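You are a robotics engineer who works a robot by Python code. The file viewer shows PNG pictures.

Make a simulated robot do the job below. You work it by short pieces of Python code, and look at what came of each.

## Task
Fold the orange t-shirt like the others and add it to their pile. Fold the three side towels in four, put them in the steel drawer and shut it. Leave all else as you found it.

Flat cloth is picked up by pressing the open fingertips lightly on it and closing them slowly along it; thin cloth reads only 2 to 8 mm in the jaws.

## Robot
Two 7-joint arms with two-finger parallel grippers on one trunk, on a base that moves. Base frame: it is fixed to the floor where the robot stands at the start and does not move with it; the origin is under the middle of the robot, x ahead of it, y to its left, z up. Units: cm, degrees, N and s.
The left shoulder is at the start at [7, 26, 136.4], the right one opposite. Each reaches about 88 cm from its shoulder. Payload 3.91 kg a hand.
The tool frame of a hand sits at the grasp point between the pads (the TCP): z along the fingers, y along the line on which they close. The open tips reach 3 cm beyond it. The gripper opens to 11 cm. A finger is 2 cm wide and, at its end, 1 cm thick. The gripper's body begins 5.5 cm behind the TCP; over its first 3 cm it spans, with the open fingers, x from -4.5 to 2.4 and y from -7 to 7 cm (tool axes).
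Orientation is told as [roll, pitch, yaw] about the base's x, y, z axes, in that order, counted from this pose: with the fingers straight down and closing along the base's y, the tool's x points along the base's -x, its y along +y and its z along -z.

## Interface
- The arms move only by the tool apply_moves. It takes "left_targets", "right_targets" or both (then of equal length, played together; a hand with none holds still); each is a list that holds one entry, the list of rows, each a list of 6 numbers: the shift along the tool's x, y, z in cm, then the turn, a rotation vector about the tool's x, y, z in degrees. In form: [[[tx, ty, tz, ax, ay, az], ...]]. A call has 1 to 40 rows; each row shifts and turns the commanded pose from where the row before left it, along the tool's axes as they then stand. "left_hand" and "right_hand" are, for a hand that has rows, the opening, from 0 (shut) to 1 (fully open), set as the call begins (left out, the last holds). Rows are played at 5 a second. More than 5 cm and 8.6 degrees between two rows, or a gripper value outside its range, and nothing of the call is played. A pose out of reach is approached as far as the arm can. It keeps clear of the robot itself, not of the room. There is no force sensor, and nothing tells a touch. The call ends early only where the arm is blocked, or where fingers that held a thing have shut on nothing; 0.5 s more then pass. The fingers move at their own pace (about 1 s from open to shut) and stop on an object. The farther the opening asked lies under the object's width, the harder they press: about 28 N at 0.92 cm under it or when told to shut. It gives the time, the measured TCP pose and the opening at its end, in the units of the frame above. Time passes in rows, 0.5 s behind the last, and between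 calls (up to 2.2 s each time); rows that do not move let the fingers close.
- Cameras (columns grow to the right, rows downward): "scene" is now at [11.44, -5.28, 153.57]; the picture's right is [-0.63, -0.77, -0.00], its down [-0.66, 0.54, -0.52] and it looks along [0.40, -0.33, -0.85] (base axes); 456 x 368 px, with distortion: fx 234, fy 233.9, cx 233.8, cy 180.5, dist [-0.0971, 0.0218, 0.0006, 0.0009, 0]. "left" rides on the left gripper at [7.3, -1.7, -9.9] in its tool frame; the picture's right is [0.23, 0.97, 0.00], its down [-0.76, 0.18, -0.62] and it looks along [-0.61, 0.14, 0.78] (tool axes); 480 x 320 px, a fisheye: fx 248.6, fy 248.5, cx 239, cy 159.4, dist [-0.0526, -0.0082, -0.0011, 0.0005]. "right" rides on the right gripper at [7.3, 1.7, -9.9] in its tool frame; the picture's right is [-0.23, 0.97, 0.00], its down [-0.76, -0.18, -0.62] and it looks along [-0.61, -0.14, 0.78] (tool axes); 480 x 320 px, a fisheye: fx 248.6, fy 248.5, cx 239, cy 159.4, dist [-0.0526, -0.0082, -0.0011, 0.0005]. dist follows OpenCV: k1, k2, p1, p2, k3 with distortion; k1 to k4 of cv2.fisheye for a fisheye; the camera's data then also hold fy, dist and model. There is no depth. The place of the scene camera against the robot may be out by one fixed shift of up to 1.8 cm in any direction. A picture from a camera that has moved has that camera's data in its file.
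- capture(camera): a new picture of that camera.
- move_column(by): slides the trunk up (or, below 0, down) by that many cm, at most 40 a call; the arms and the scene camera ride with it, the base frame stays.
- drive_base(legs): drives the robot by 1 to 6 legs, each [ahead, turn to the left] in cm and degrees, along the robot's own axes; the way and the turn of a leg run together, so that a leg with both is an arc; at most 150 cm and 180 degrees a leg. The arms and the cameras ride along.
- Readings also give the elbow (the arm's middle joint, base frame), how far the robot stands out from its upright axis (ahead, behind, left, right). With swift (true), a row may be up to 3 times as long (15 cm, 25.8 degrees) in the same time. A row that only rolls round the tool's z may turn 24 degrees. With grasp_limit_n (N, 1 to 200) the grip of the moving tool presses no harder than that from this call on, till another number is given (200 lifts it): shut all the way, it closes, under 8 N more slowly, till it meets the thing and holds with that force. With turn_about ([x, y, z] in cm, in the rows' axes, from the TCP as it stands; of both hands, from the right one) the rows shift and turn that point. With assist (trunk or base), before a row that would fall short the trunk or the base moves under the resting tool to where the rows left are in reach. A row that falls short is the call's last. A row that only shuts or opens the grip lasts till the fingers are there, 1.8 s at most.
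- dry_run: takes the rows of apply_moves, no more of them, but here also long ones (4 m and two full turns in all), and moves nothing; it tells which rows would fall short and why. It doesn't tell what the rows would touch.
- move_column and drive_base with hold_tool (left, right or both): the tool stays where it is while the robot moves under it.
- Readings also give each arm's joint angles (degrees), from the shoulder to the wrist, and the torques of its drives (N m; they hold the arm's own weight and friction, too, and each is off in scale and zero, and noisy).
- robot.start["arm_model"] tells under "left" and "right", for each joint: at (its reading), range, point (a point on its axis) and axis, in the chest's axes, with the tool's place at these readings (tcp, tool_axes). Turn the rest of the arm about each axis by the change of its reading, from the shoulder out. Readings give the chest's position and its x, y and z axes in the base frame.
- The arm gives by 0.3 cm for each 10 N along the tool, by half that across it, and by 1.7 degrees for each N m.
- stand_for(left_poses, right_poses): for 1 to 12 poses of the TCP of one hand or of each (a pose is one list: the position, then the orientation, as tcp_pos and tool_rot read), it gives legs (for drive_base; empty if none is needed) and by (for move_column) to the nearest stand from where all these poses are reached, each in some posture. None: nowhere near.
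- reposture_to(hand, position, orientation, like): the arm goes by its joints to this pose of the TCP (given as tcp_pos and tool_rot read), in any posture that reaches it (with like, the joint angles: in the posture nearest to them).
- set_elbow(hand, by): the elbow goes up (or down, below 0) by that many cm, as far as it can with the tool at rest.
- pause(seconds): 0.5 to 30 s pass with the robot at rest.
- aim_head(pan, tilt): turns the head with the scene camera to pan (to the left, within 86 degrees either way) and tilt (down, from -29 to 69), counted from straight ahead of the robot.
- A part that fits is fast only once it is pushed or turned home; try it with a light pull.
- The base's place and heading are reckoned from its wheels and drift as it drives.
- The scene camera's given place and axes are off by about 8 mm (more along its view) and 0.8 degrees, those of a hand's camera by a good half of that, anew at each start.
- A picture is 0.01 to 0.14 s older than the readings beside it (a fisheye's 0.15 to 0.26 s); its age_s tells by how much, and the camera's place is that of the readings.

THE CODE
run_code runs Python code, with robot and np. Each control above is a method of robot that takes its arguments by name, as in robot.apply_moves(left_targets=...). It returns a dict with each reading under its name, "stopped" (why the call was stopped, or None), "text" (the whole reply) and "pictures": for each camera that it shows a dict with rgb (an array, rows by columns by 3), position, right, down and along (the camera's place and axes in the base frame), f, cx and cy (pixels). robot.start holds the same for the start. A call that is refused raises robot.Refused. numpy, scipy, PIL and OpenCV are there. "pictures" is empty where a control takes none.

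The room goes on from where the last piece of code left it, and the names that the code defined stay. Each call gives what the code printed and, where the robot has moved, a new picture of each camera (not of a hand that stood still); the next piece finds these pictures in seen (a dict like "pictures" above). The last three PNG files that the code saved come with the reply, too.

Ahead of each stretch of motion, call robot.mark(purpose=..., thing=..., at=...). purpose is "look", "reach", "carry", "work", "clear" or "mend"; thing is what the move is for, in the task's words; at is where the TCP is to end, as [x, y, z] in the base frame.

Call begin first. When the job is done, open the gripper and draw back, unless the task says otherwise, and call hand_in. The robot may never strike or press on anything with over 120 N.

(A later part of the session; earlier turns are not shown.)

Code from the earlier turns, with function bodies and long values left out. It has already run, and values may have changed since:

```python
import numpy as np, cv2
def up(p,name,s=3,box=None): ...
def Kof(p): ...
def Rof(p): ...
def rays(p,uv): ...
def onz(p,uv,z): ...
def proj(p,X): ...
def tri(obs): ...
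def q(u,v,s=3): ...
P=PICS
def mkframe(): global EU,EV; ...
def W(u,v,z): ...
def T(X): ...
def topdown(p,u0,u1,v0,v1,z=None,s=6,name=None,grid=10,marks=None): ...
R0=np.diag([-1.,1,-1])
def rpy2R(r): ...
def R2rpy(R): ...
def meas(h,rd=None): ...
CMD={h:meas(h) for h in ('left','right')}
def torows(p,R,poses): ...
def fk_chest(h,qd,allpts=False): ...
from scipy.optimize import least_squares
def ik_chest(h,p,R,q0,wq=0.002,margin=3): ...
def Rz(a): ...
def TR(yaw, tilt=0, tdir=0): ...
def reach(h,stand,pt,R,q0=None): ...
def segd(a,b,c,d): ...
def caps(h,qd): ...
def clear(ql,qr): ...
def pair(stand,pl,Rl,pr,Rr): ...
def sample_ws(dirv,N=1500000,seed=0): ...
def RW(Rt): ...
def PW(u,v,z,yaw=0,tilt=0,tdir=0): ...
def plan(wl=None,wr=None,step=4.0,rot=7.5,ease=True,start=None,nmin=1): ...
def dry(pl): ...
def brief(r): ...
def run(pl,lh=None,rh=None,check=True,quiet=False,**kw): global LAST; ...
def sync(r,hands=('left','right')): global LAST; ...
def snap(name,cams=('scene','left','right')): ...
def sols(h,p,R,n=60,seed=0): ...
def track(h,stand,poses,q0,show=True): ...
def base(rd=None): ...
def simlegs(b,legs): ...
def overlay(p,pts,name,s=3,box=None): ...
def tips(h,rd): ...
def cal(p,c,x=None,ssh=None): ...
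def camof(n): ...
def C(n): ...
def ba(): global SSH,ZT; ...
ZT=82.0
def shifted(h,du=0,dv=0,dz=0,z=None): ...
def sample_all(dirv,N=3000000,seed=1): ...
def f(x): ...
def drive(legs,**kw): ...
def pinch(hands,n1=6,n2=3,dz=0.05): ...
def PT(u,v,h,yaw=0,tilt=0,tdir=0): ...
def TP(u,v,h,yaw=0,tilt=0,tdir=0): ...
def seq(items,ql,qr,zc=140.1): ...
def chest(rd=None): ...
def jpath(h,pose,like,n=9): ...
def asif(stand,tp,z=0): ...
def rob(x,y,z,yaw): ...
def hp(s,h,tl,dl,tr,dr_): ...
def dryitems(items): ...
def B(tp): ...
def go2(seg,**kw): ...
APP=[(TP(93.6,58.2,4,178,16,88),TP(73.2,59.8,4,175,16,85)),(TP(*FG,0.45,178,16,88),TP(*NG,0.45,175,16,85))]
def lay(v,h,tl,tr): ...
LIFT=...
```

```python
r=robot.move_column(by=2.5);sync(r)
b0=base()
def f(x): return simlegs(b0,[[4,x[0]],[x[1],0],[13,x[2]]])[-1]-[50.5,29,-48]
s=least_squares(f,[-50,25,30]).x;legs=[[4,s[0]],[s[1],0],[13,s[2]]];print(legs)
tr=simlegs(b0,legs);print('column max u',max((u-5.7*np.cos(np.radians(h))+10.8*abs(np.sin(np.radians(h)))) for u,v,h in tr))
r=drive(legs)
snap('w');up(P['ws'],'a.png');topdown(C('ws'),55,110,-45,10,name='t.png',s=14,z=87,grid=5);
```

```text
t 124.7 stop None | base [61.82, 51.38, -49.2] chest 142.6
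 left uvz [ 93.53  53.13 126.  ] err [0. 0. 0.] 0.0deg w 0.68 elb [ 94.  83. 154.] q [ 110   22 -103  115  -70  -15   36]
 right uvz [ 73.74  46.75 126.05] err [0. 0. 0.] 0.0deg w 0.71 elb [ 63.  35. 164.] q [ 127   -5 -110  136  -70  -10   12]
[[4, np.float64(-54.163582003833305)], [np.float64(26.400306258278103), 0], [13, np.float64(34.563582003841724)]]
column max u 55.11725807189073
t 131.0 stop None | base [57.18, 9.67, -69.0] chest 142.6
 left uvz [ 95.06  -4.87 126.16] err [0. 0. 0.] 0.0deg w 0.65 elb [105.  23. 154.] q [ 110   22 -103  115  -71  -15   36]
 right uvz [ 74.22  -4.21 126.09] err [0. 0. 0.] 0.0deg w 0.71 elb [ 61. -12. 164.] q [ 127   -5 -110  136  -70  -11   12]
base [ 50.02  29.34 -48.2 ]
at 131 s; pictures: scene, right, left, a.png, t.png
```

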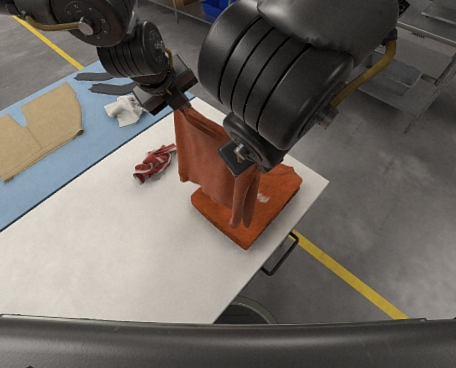

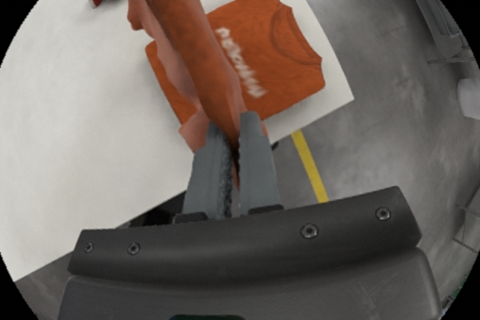

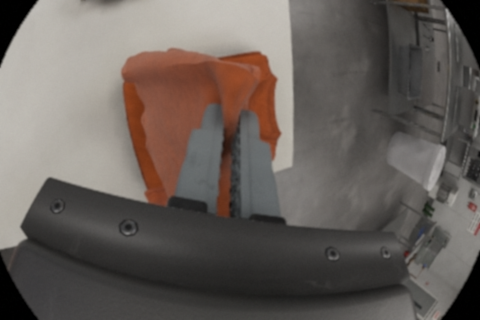

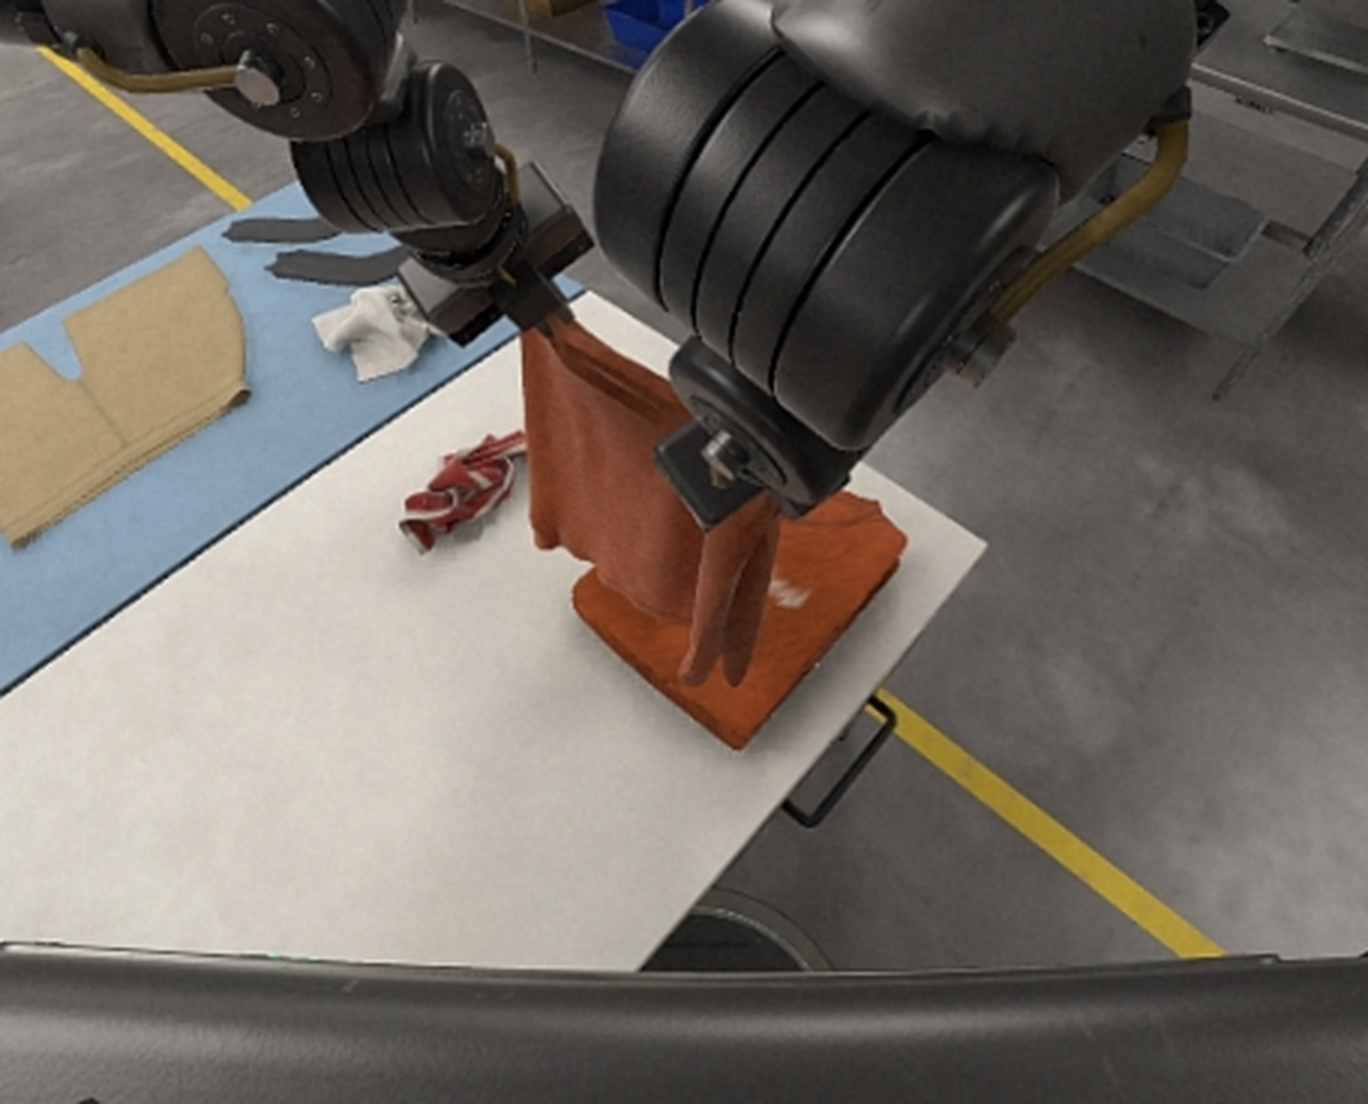

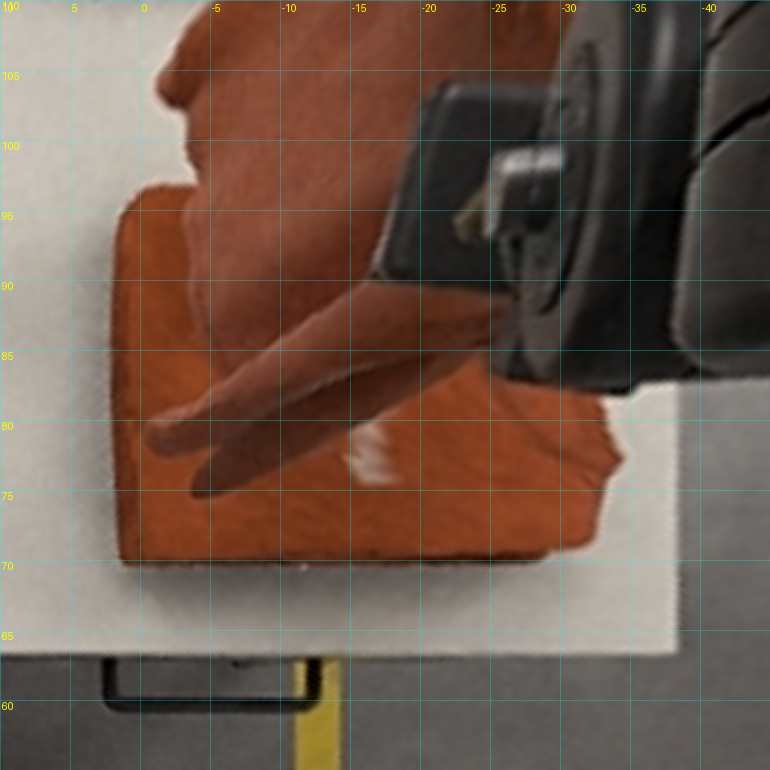

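```python
up(P['ws'],'a.png',9,(160,100,280,240));up(P['wl'],'l.png',5,(100,30,300,220));up(P['wr'],'r.png',5,(110,0,340,190))
for nm,uv in [('hem near',q(693,686)),('neck near',q(733,686)),('hem far',q(543,549))]:
    print(nm,[T(onz(C('ws'),[uv],z))[0].round(1).tolist() for z in (90,93,96,99)])
```

```text
hem near [[77.1, -0.0, 90.0], [76.3, 0.8, 93.0], [75.5, 1.6, 96.0], [74.7, 2.4, 99.0]]
neck near [[74.0, -2.8, 90.0], [73.3, -1.9, 93.0], [72.7, -0.9, 96.0], [72.0, 0.0, 99.0]]
hem far [[101.2, -0.6, 90.0], [99.4, 0.2, 93.0], [97.5, 1.1, 96.0], [95.7, 1.9, 99.0]]
at 131 s; pictures: a.png, l.png, r.png
```

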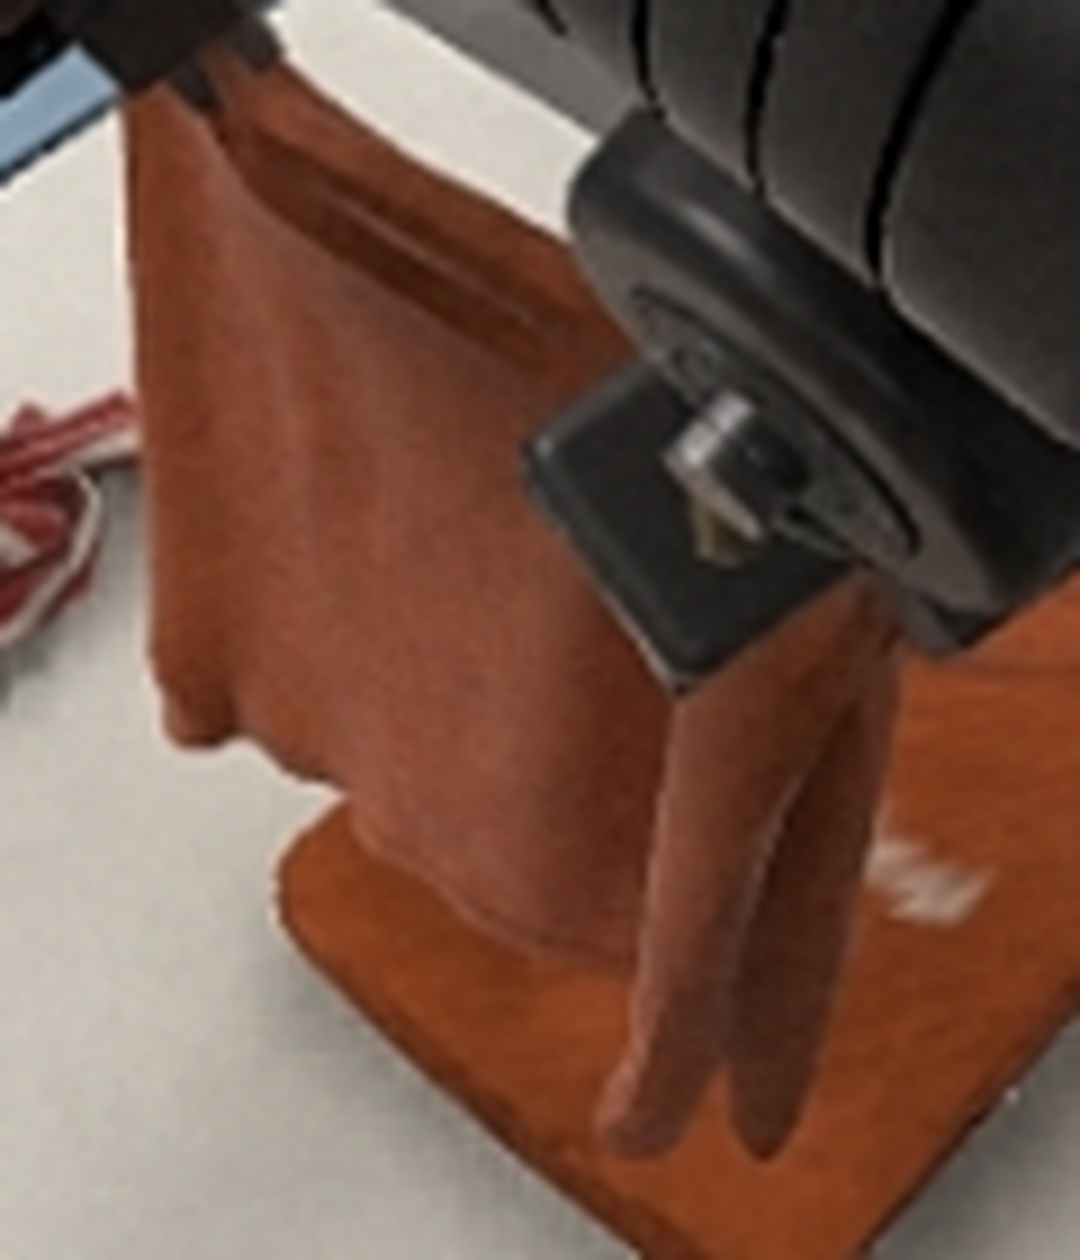

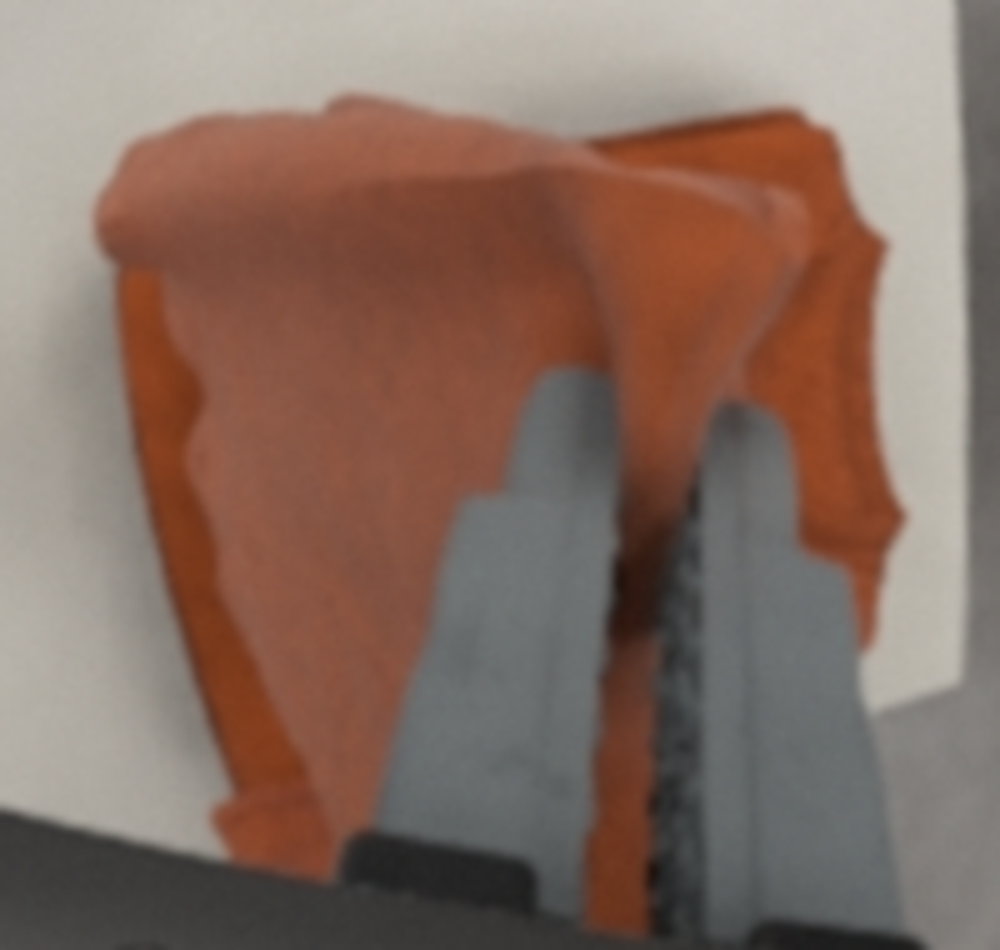

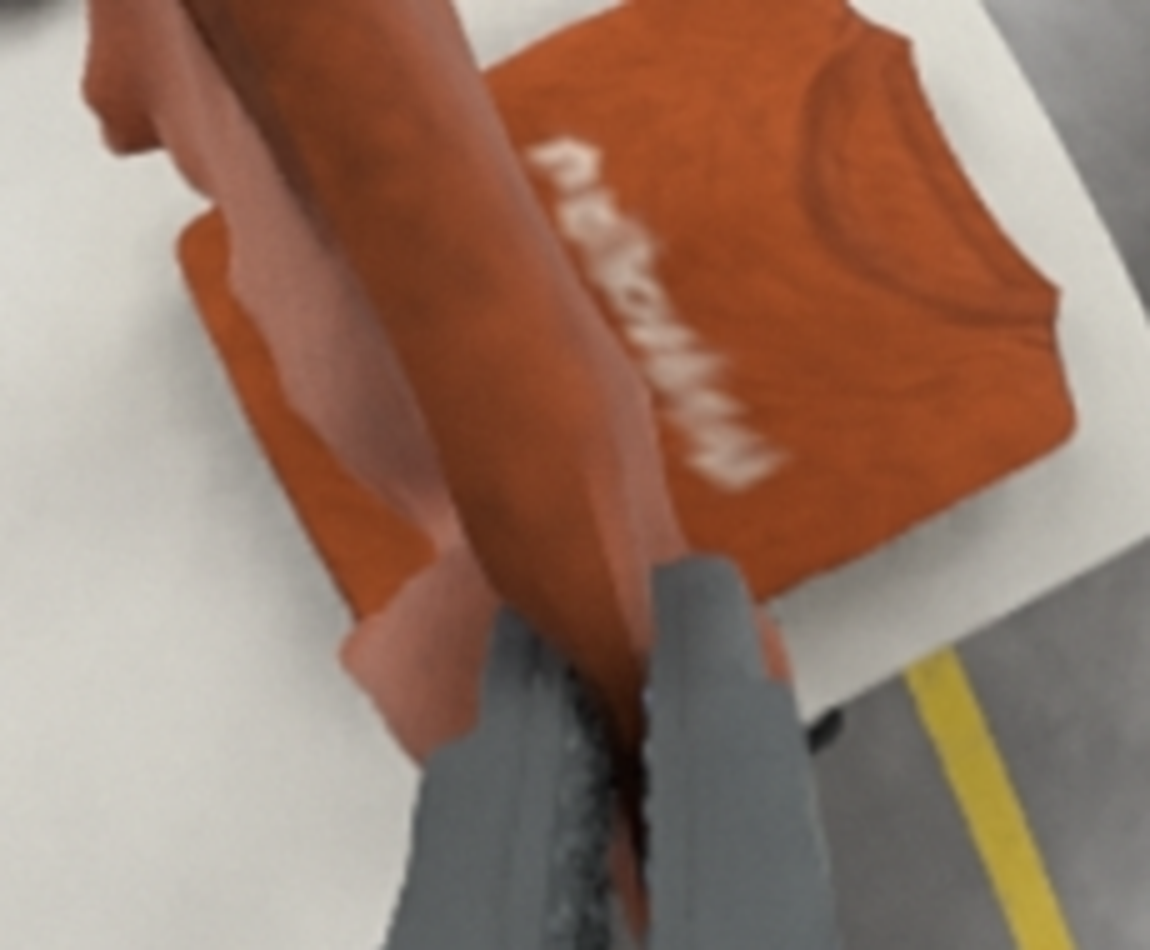

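```python
def lay(v,h,tl,tr,ol=0,orr=0):
    du=-v*0.033;out=[]
    for u,dv,t,o in ((93.8+du,.3,tl,ol),(73.3+du,-.3,tr,-orr)):
        R=TR(0,t,-90)@R0@TR(181,o,0)      # outward lean about the closing axis, then lean toward the neck end
        out.append((np.array([u,v+dv,ZT+h])-3*R[:,2],R))
    return tuple(out)
print(lay(-35,40,55,45,8,12))
LAY0=[lay(-20,41.5,42,36,10,0),lay(-34.5,40,56,44,8,14)]
LAY=[lay(-34,36,54,42,8,14),lay(-25,28.5,48,35,8,12),lay(-14,18.5,40,26,5,6),lay(-6,10.5,32,20,2,0),lay(-1.5,7,28,18)]
b0=base();print(dryitems([(b0,x) for x in LAY0+LAY]))
r=go2(LAY0,step=2.5)
snap('x');up(P['xs'],'a.png');up(P['xl'],'l.png',2);up(P['xr'],'r.png',2)
```

```text
((array([ 94.54, -32.27, 123.7 ]), array([[ 0.99,  0.02,  0.14],
       [ 0.12, -0.57, -0.81],
       [ 0.07,  0.82, -0.57]])), (array([ 75.08, -33.23, 124.07]), array([[ 0.98,  0.02, -0.21],
       [-0.13, -0.71, -0.69],
       [-0.16,  0.7 , -0.69]])))
every row is in reach
t 136.5 stop None | base [57.18, 9.68, -69.0] chest 142.5
 left uvz [ 94.64 -31.6  123.65] err [ 0.12  0.13 -0.01] 0.2deg w 0.65 elb [ 99.  12. 143.] q [  91    3 -101   65  -30  -22   19]
 right uvz [ 75.3  -32.65 124.12] err [0.14 0.13 0.03] 0.2deg w 0.71 elb [ 63. -15. 157.] q [ 117   -7 -144   85  -76    6  -53]
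at 137 s; pictures: scene, right, left, a.png, l.png, r.png
```

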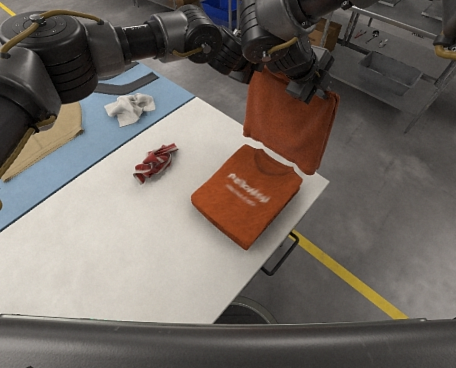

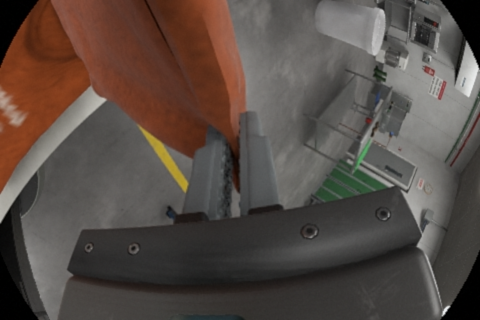

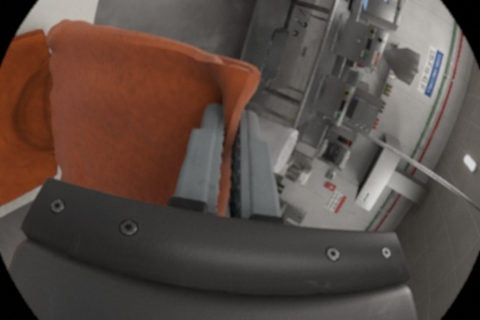

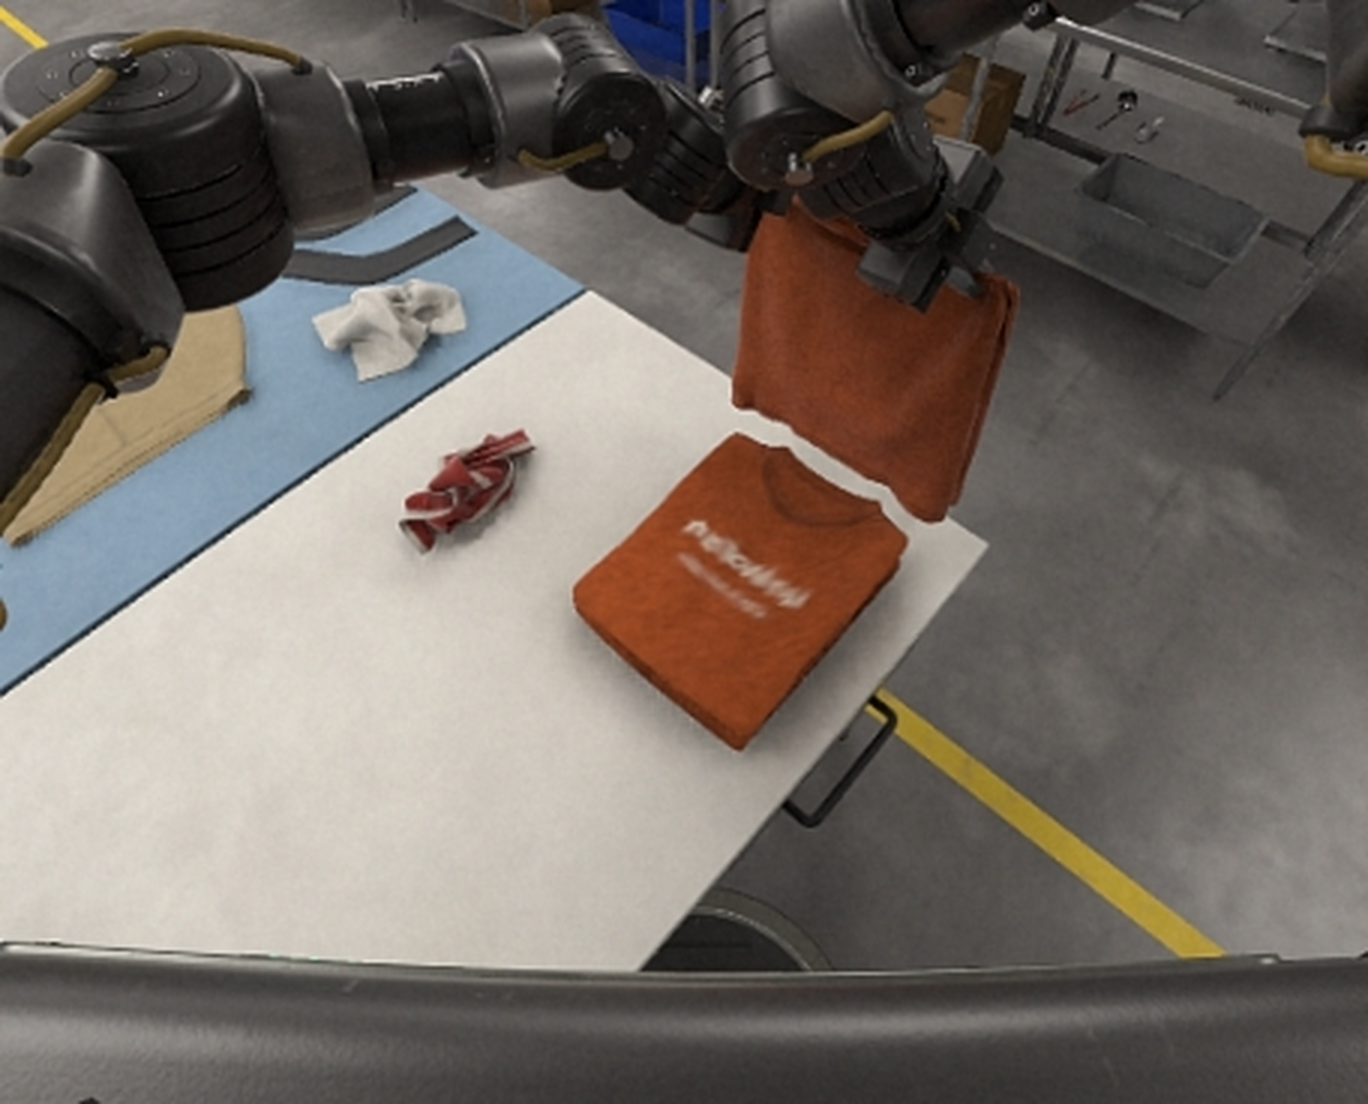

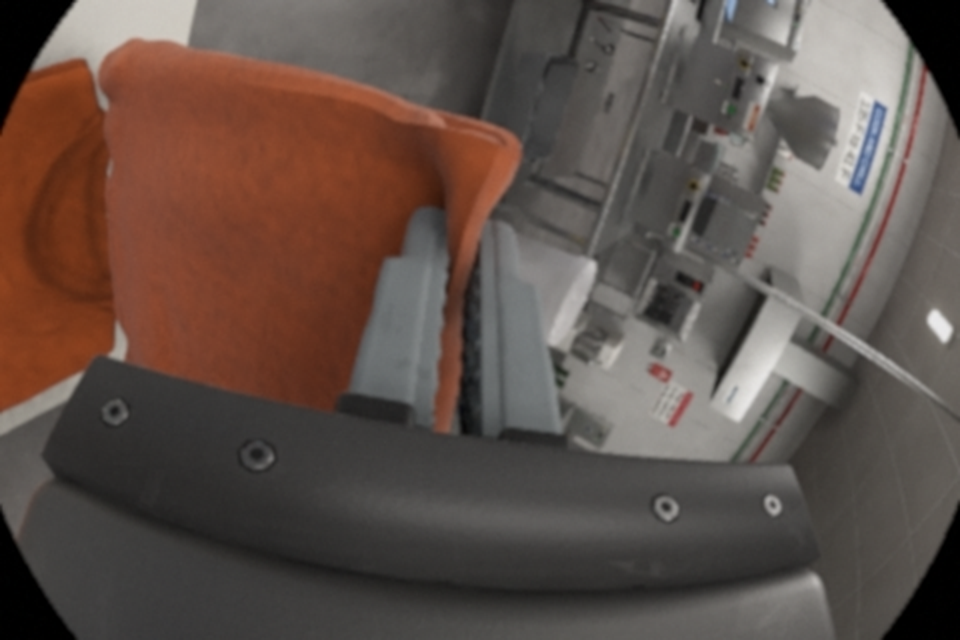

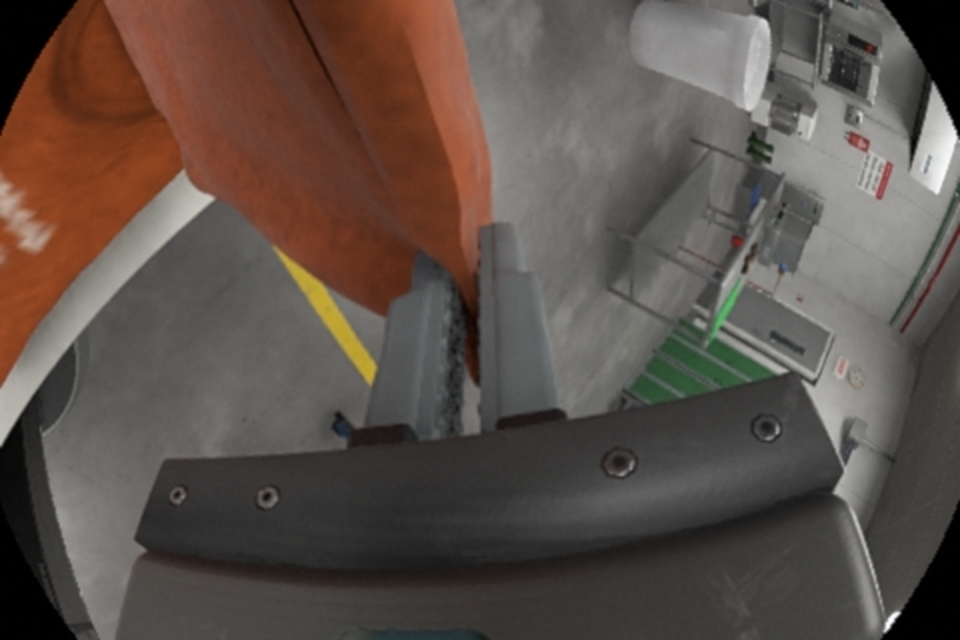

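```python
for nm,a,b in [('hem far',('xs',q(738,407)),('xl',q(103,75,2))),('hem near',('xs',q(930,522)),('xr',q(205,190,2)))]:
    X,e=tri([(C(a[0]),a[1]),(C(b[0]),b[1])]);print(nm,T(X),e)
for nm,a,b in [('pile far tip',('xs',q(786,448)),('wl',(100+886/5,30+243/5))),('pile near tip',('xs',q(881,504)),('wl',(100+905/5,30+517/5))),('pile near shoulder',('xs',q(906,543)),('wr',(110+1075/5,425/5))),('near tip',('xs',q(881,504)),('wr',(110+1058/5,292/5)))]:
    X,e=tri([(C(a[0]),a[1]),(C(b[0]),b[1])]);print(nm,T(X),e)
topdown(C('xs'),60,110,-45,10,name='t.png',s=14,z=87,grid=5);
```

```text
hem far [ 97.53 -31.55  92.08] [0.59, 0.59]
hem near [ 69.45 -31.94  92.8 ] [0.19, 0.19]
pile far tip [ 91.72 -34.7   86.16] [0.54, 0.54]
pile near tip [ 77.06 -35.96  85.53] [0.42, 0.42]
pile near shoulder [ 70.89 -32.38  87.  ] [0.7, 0.7]
near tip [ 76.85 -35.78  85.78] [0.46, 0.46]
at 137 s; pictures: t.png
```

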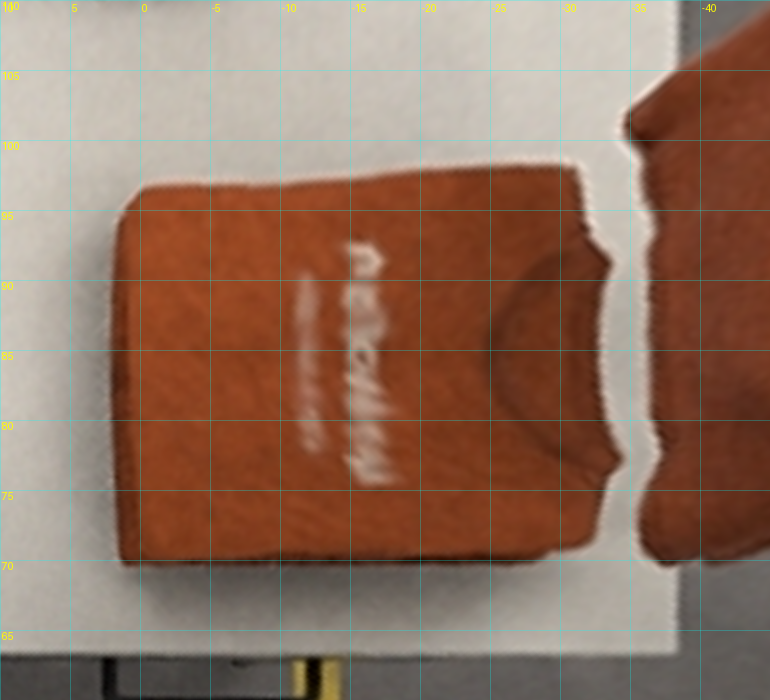

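```python
def sh(x,du): return tuple((p+[du,0,0],R) for p,R in x)
LAY=[sh(lay(-37,35.6,56,44,8,12),.7),sh(lay(-31,31,52,40,8,11),.6),sh(lay(-22,23.5,46,33,7,9),.4),lay(-12,15,39,25,5,5),lay(-5,9.3,32,20,2,0),lay(-1.7,7.2,30,18)]
r=go2(LAY,step=2.2)
snap('y');up(P['ys'],'a.png');topdown(C('ys'),60,110,-45,10,name='t.png',s=14,z=88,grid=5);
```

```text
t 144.5 stop None | base [57.18, 9.67, -69.0] chest 142.6
 left uvz [93.91 -0.01 91.97] err [ 0.05 -0.11  0.17] 0.7deg w 0.71 elb [107.  28. 129.] q [  69   29 -120   96  -18  -30    9]
 right uvz [73.44 -1.14 92.19] err [ 0.08 -0.06  0.14] 0.7deg w 0.78 elb [ 67. -11. 131.] q [  75  -15 -131   92  -71  -24  -25]
at 145 s; pictures: scene, right, left, a.png, t.png
```

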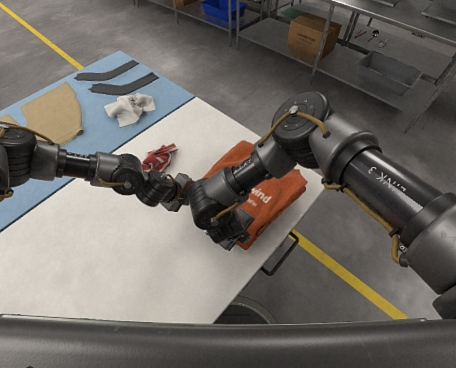

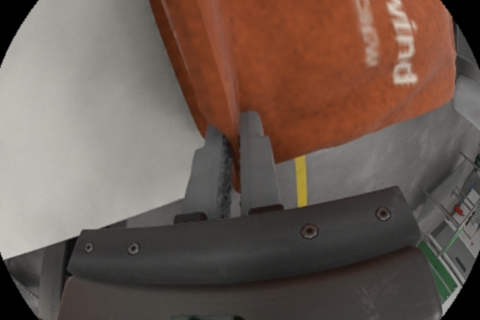

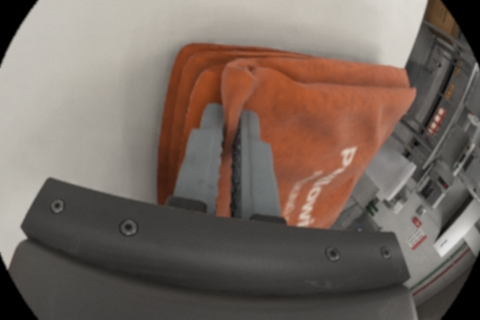

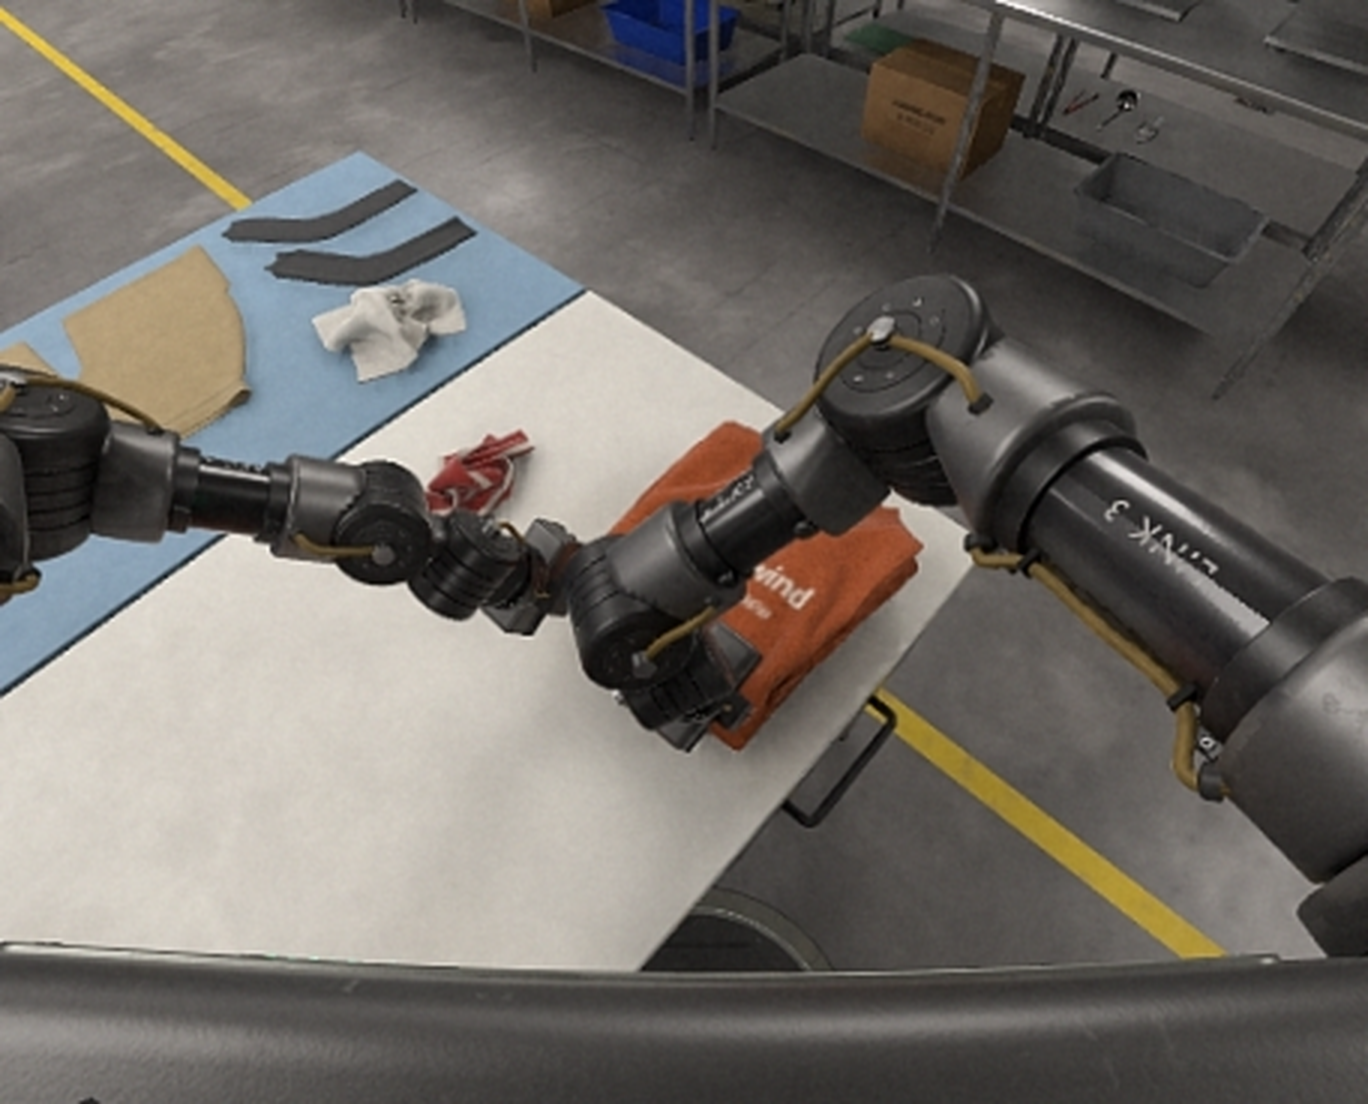

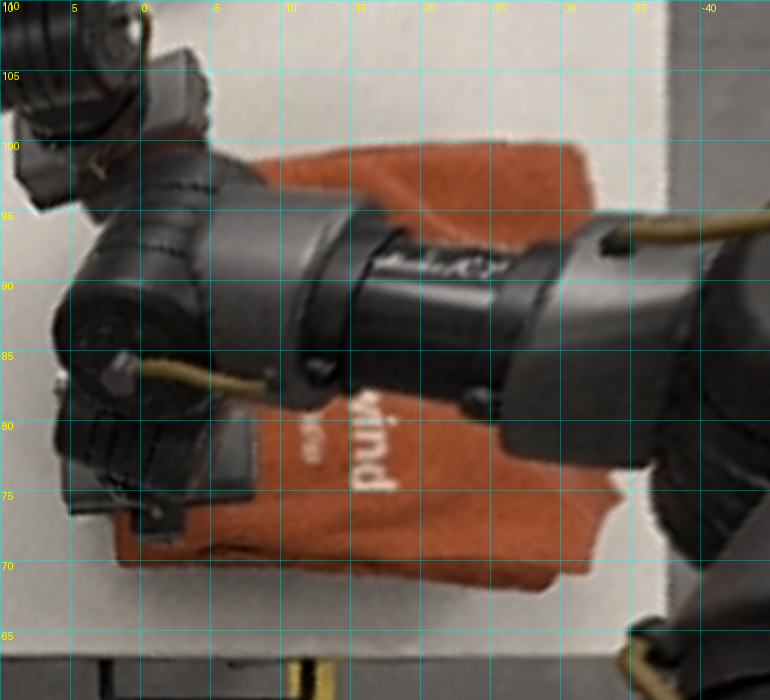

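```python
robot.mark(purpose='clear',thing='orange t-shirt on the pile',at=list(W(104,14,102)))
seg=[lay(1.0,8.6,30,18),lay(3,12,26,14),(TP(104,16,19,185,12,-60),TP(58,-6,19,185,8,-60))]
pl=plan([B(x[0]) for x in seg],[B(x[1]) for x in seg],step=3)
for h in pl: pl[h]=[CMD[h]]*2+pl[h]
r=run(pl,lh=3.6,rh=3.6)
snap('z');up(P['zs'],'a.png',8,(170,120,330,260));topdown(C('zs'),60,110,-45,10,name='t.png',s=14,z=88.3,grid=5);up(P['zl'],'l.png')
```

```text
t 148.5 stop None | base [57.18, 9.68, -69.0] chest 142.5
 left uvz [103.74  16.54 103.87] err [ 0.05 -0.   -0.06] 0.2deg w 3.60 elb [112.  39. 142.] q [  91   48 -123  119  -54  -23   27]
 right uvz [ 57.88  -5.65 103.89] err [ 0.09 -0.02 -0.08] 0.1deg w 3.57 elb [ 58. -24. 140.] q [  89   10 -128  140  -71  -35  -15]
at 148 s; pictures: scene, right, left, a.png, t.png, l.png
```

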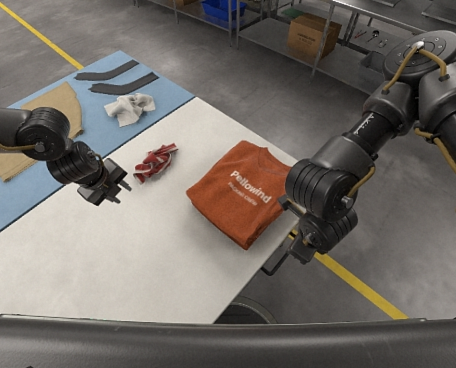

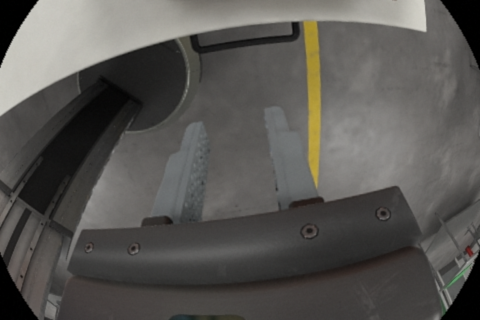

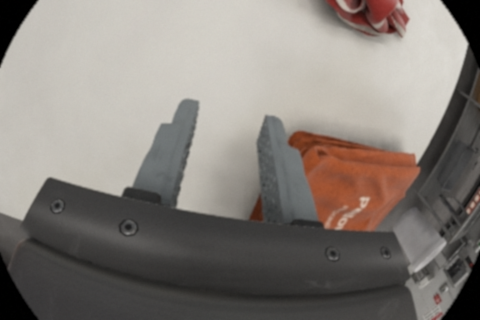

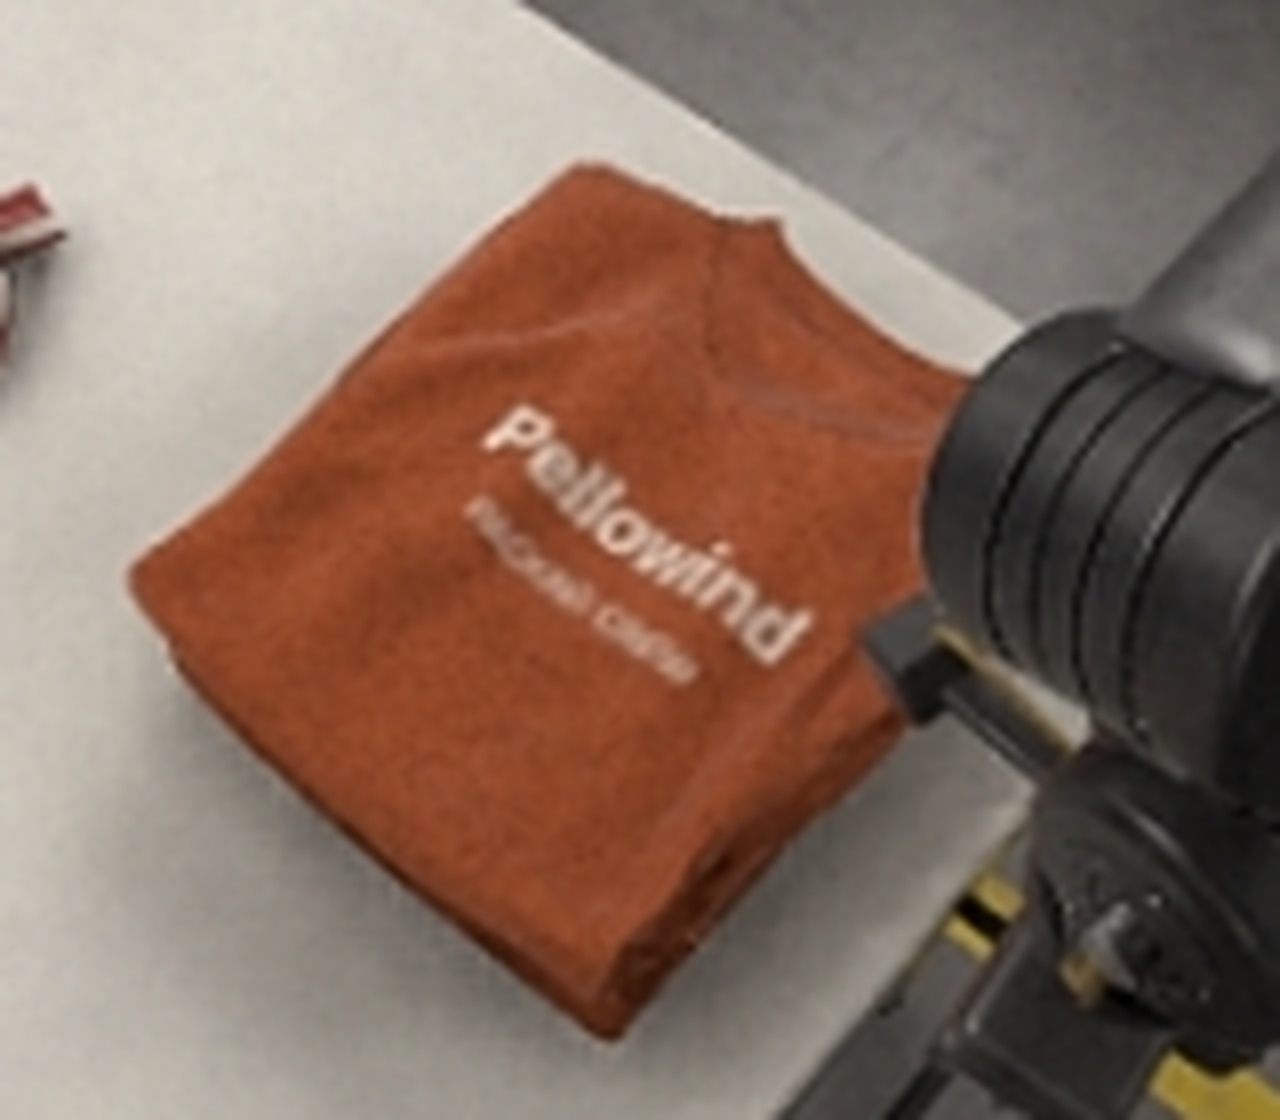

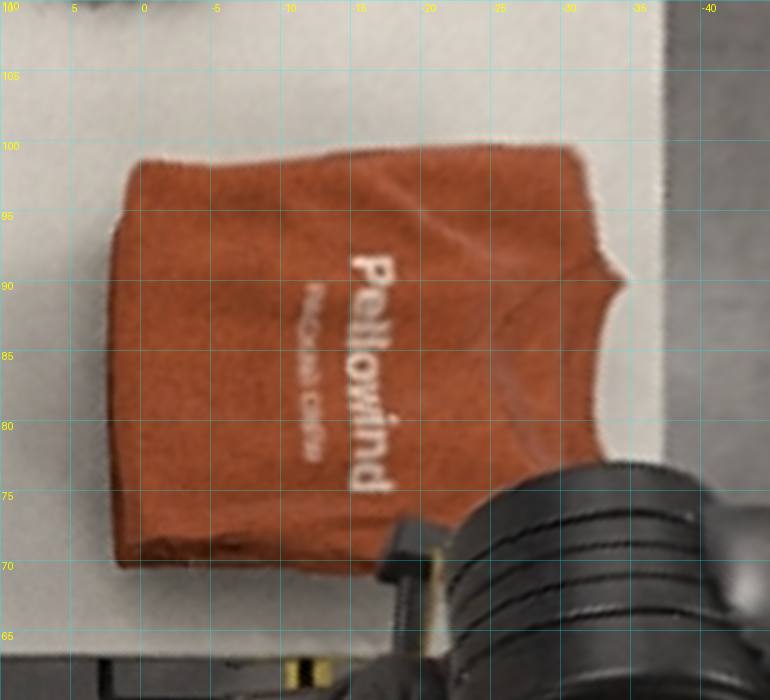

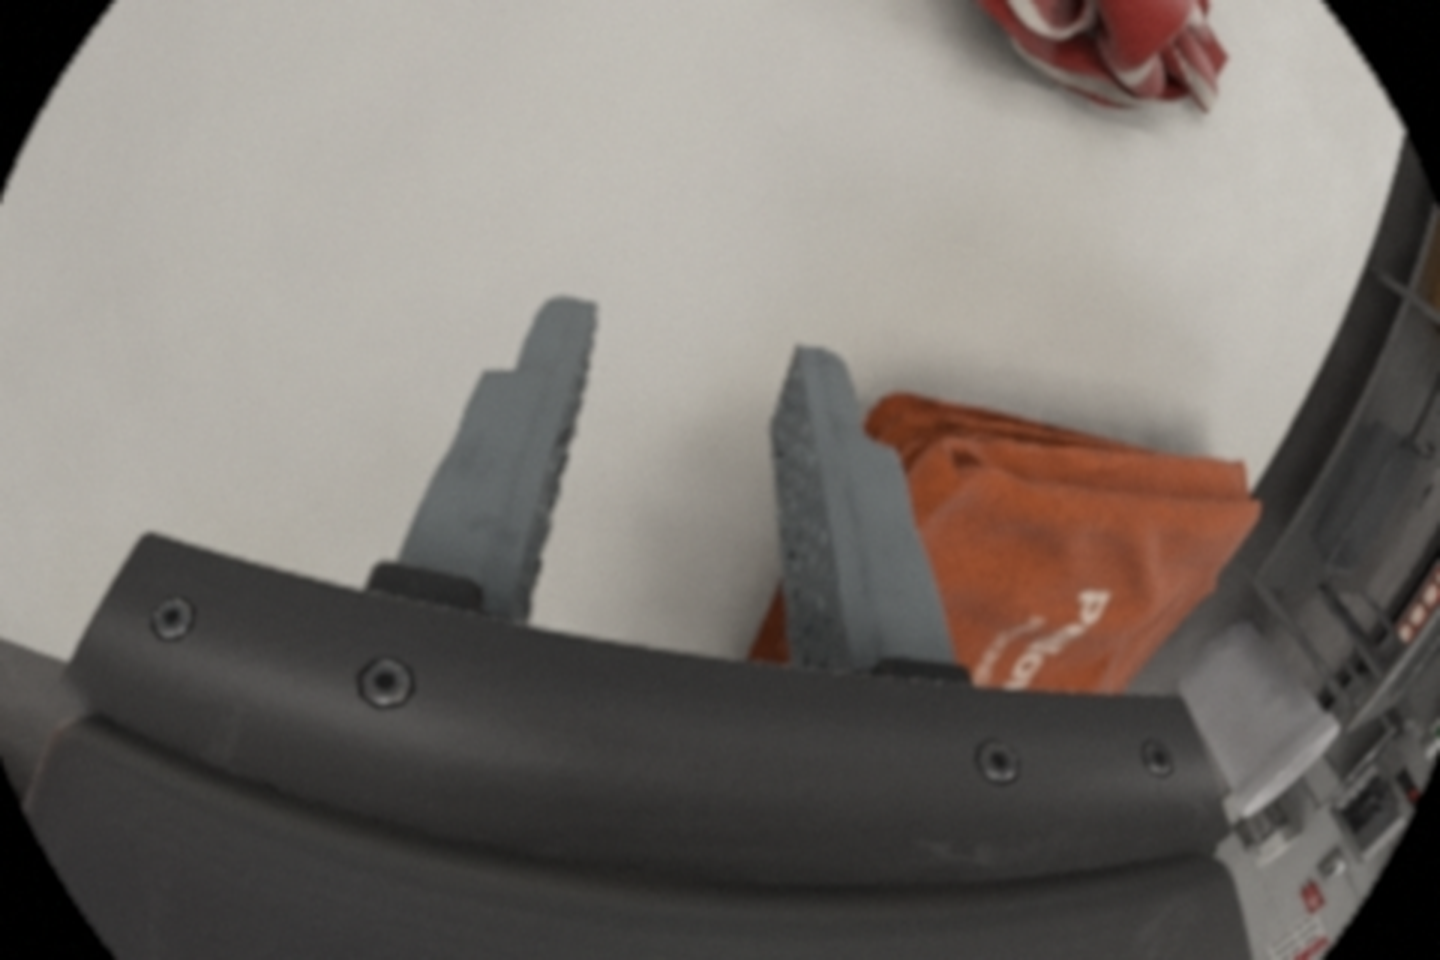

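```python
up(P['zr'],'r.png',7,(160,0,340,80));up(P['xs'],'a.png',12,(245,220,315,290));up(P['js'],'b.png',12,(390,260,456,315))
```

```text
at 148 s; pictures: r.png, a.png, b.png
```

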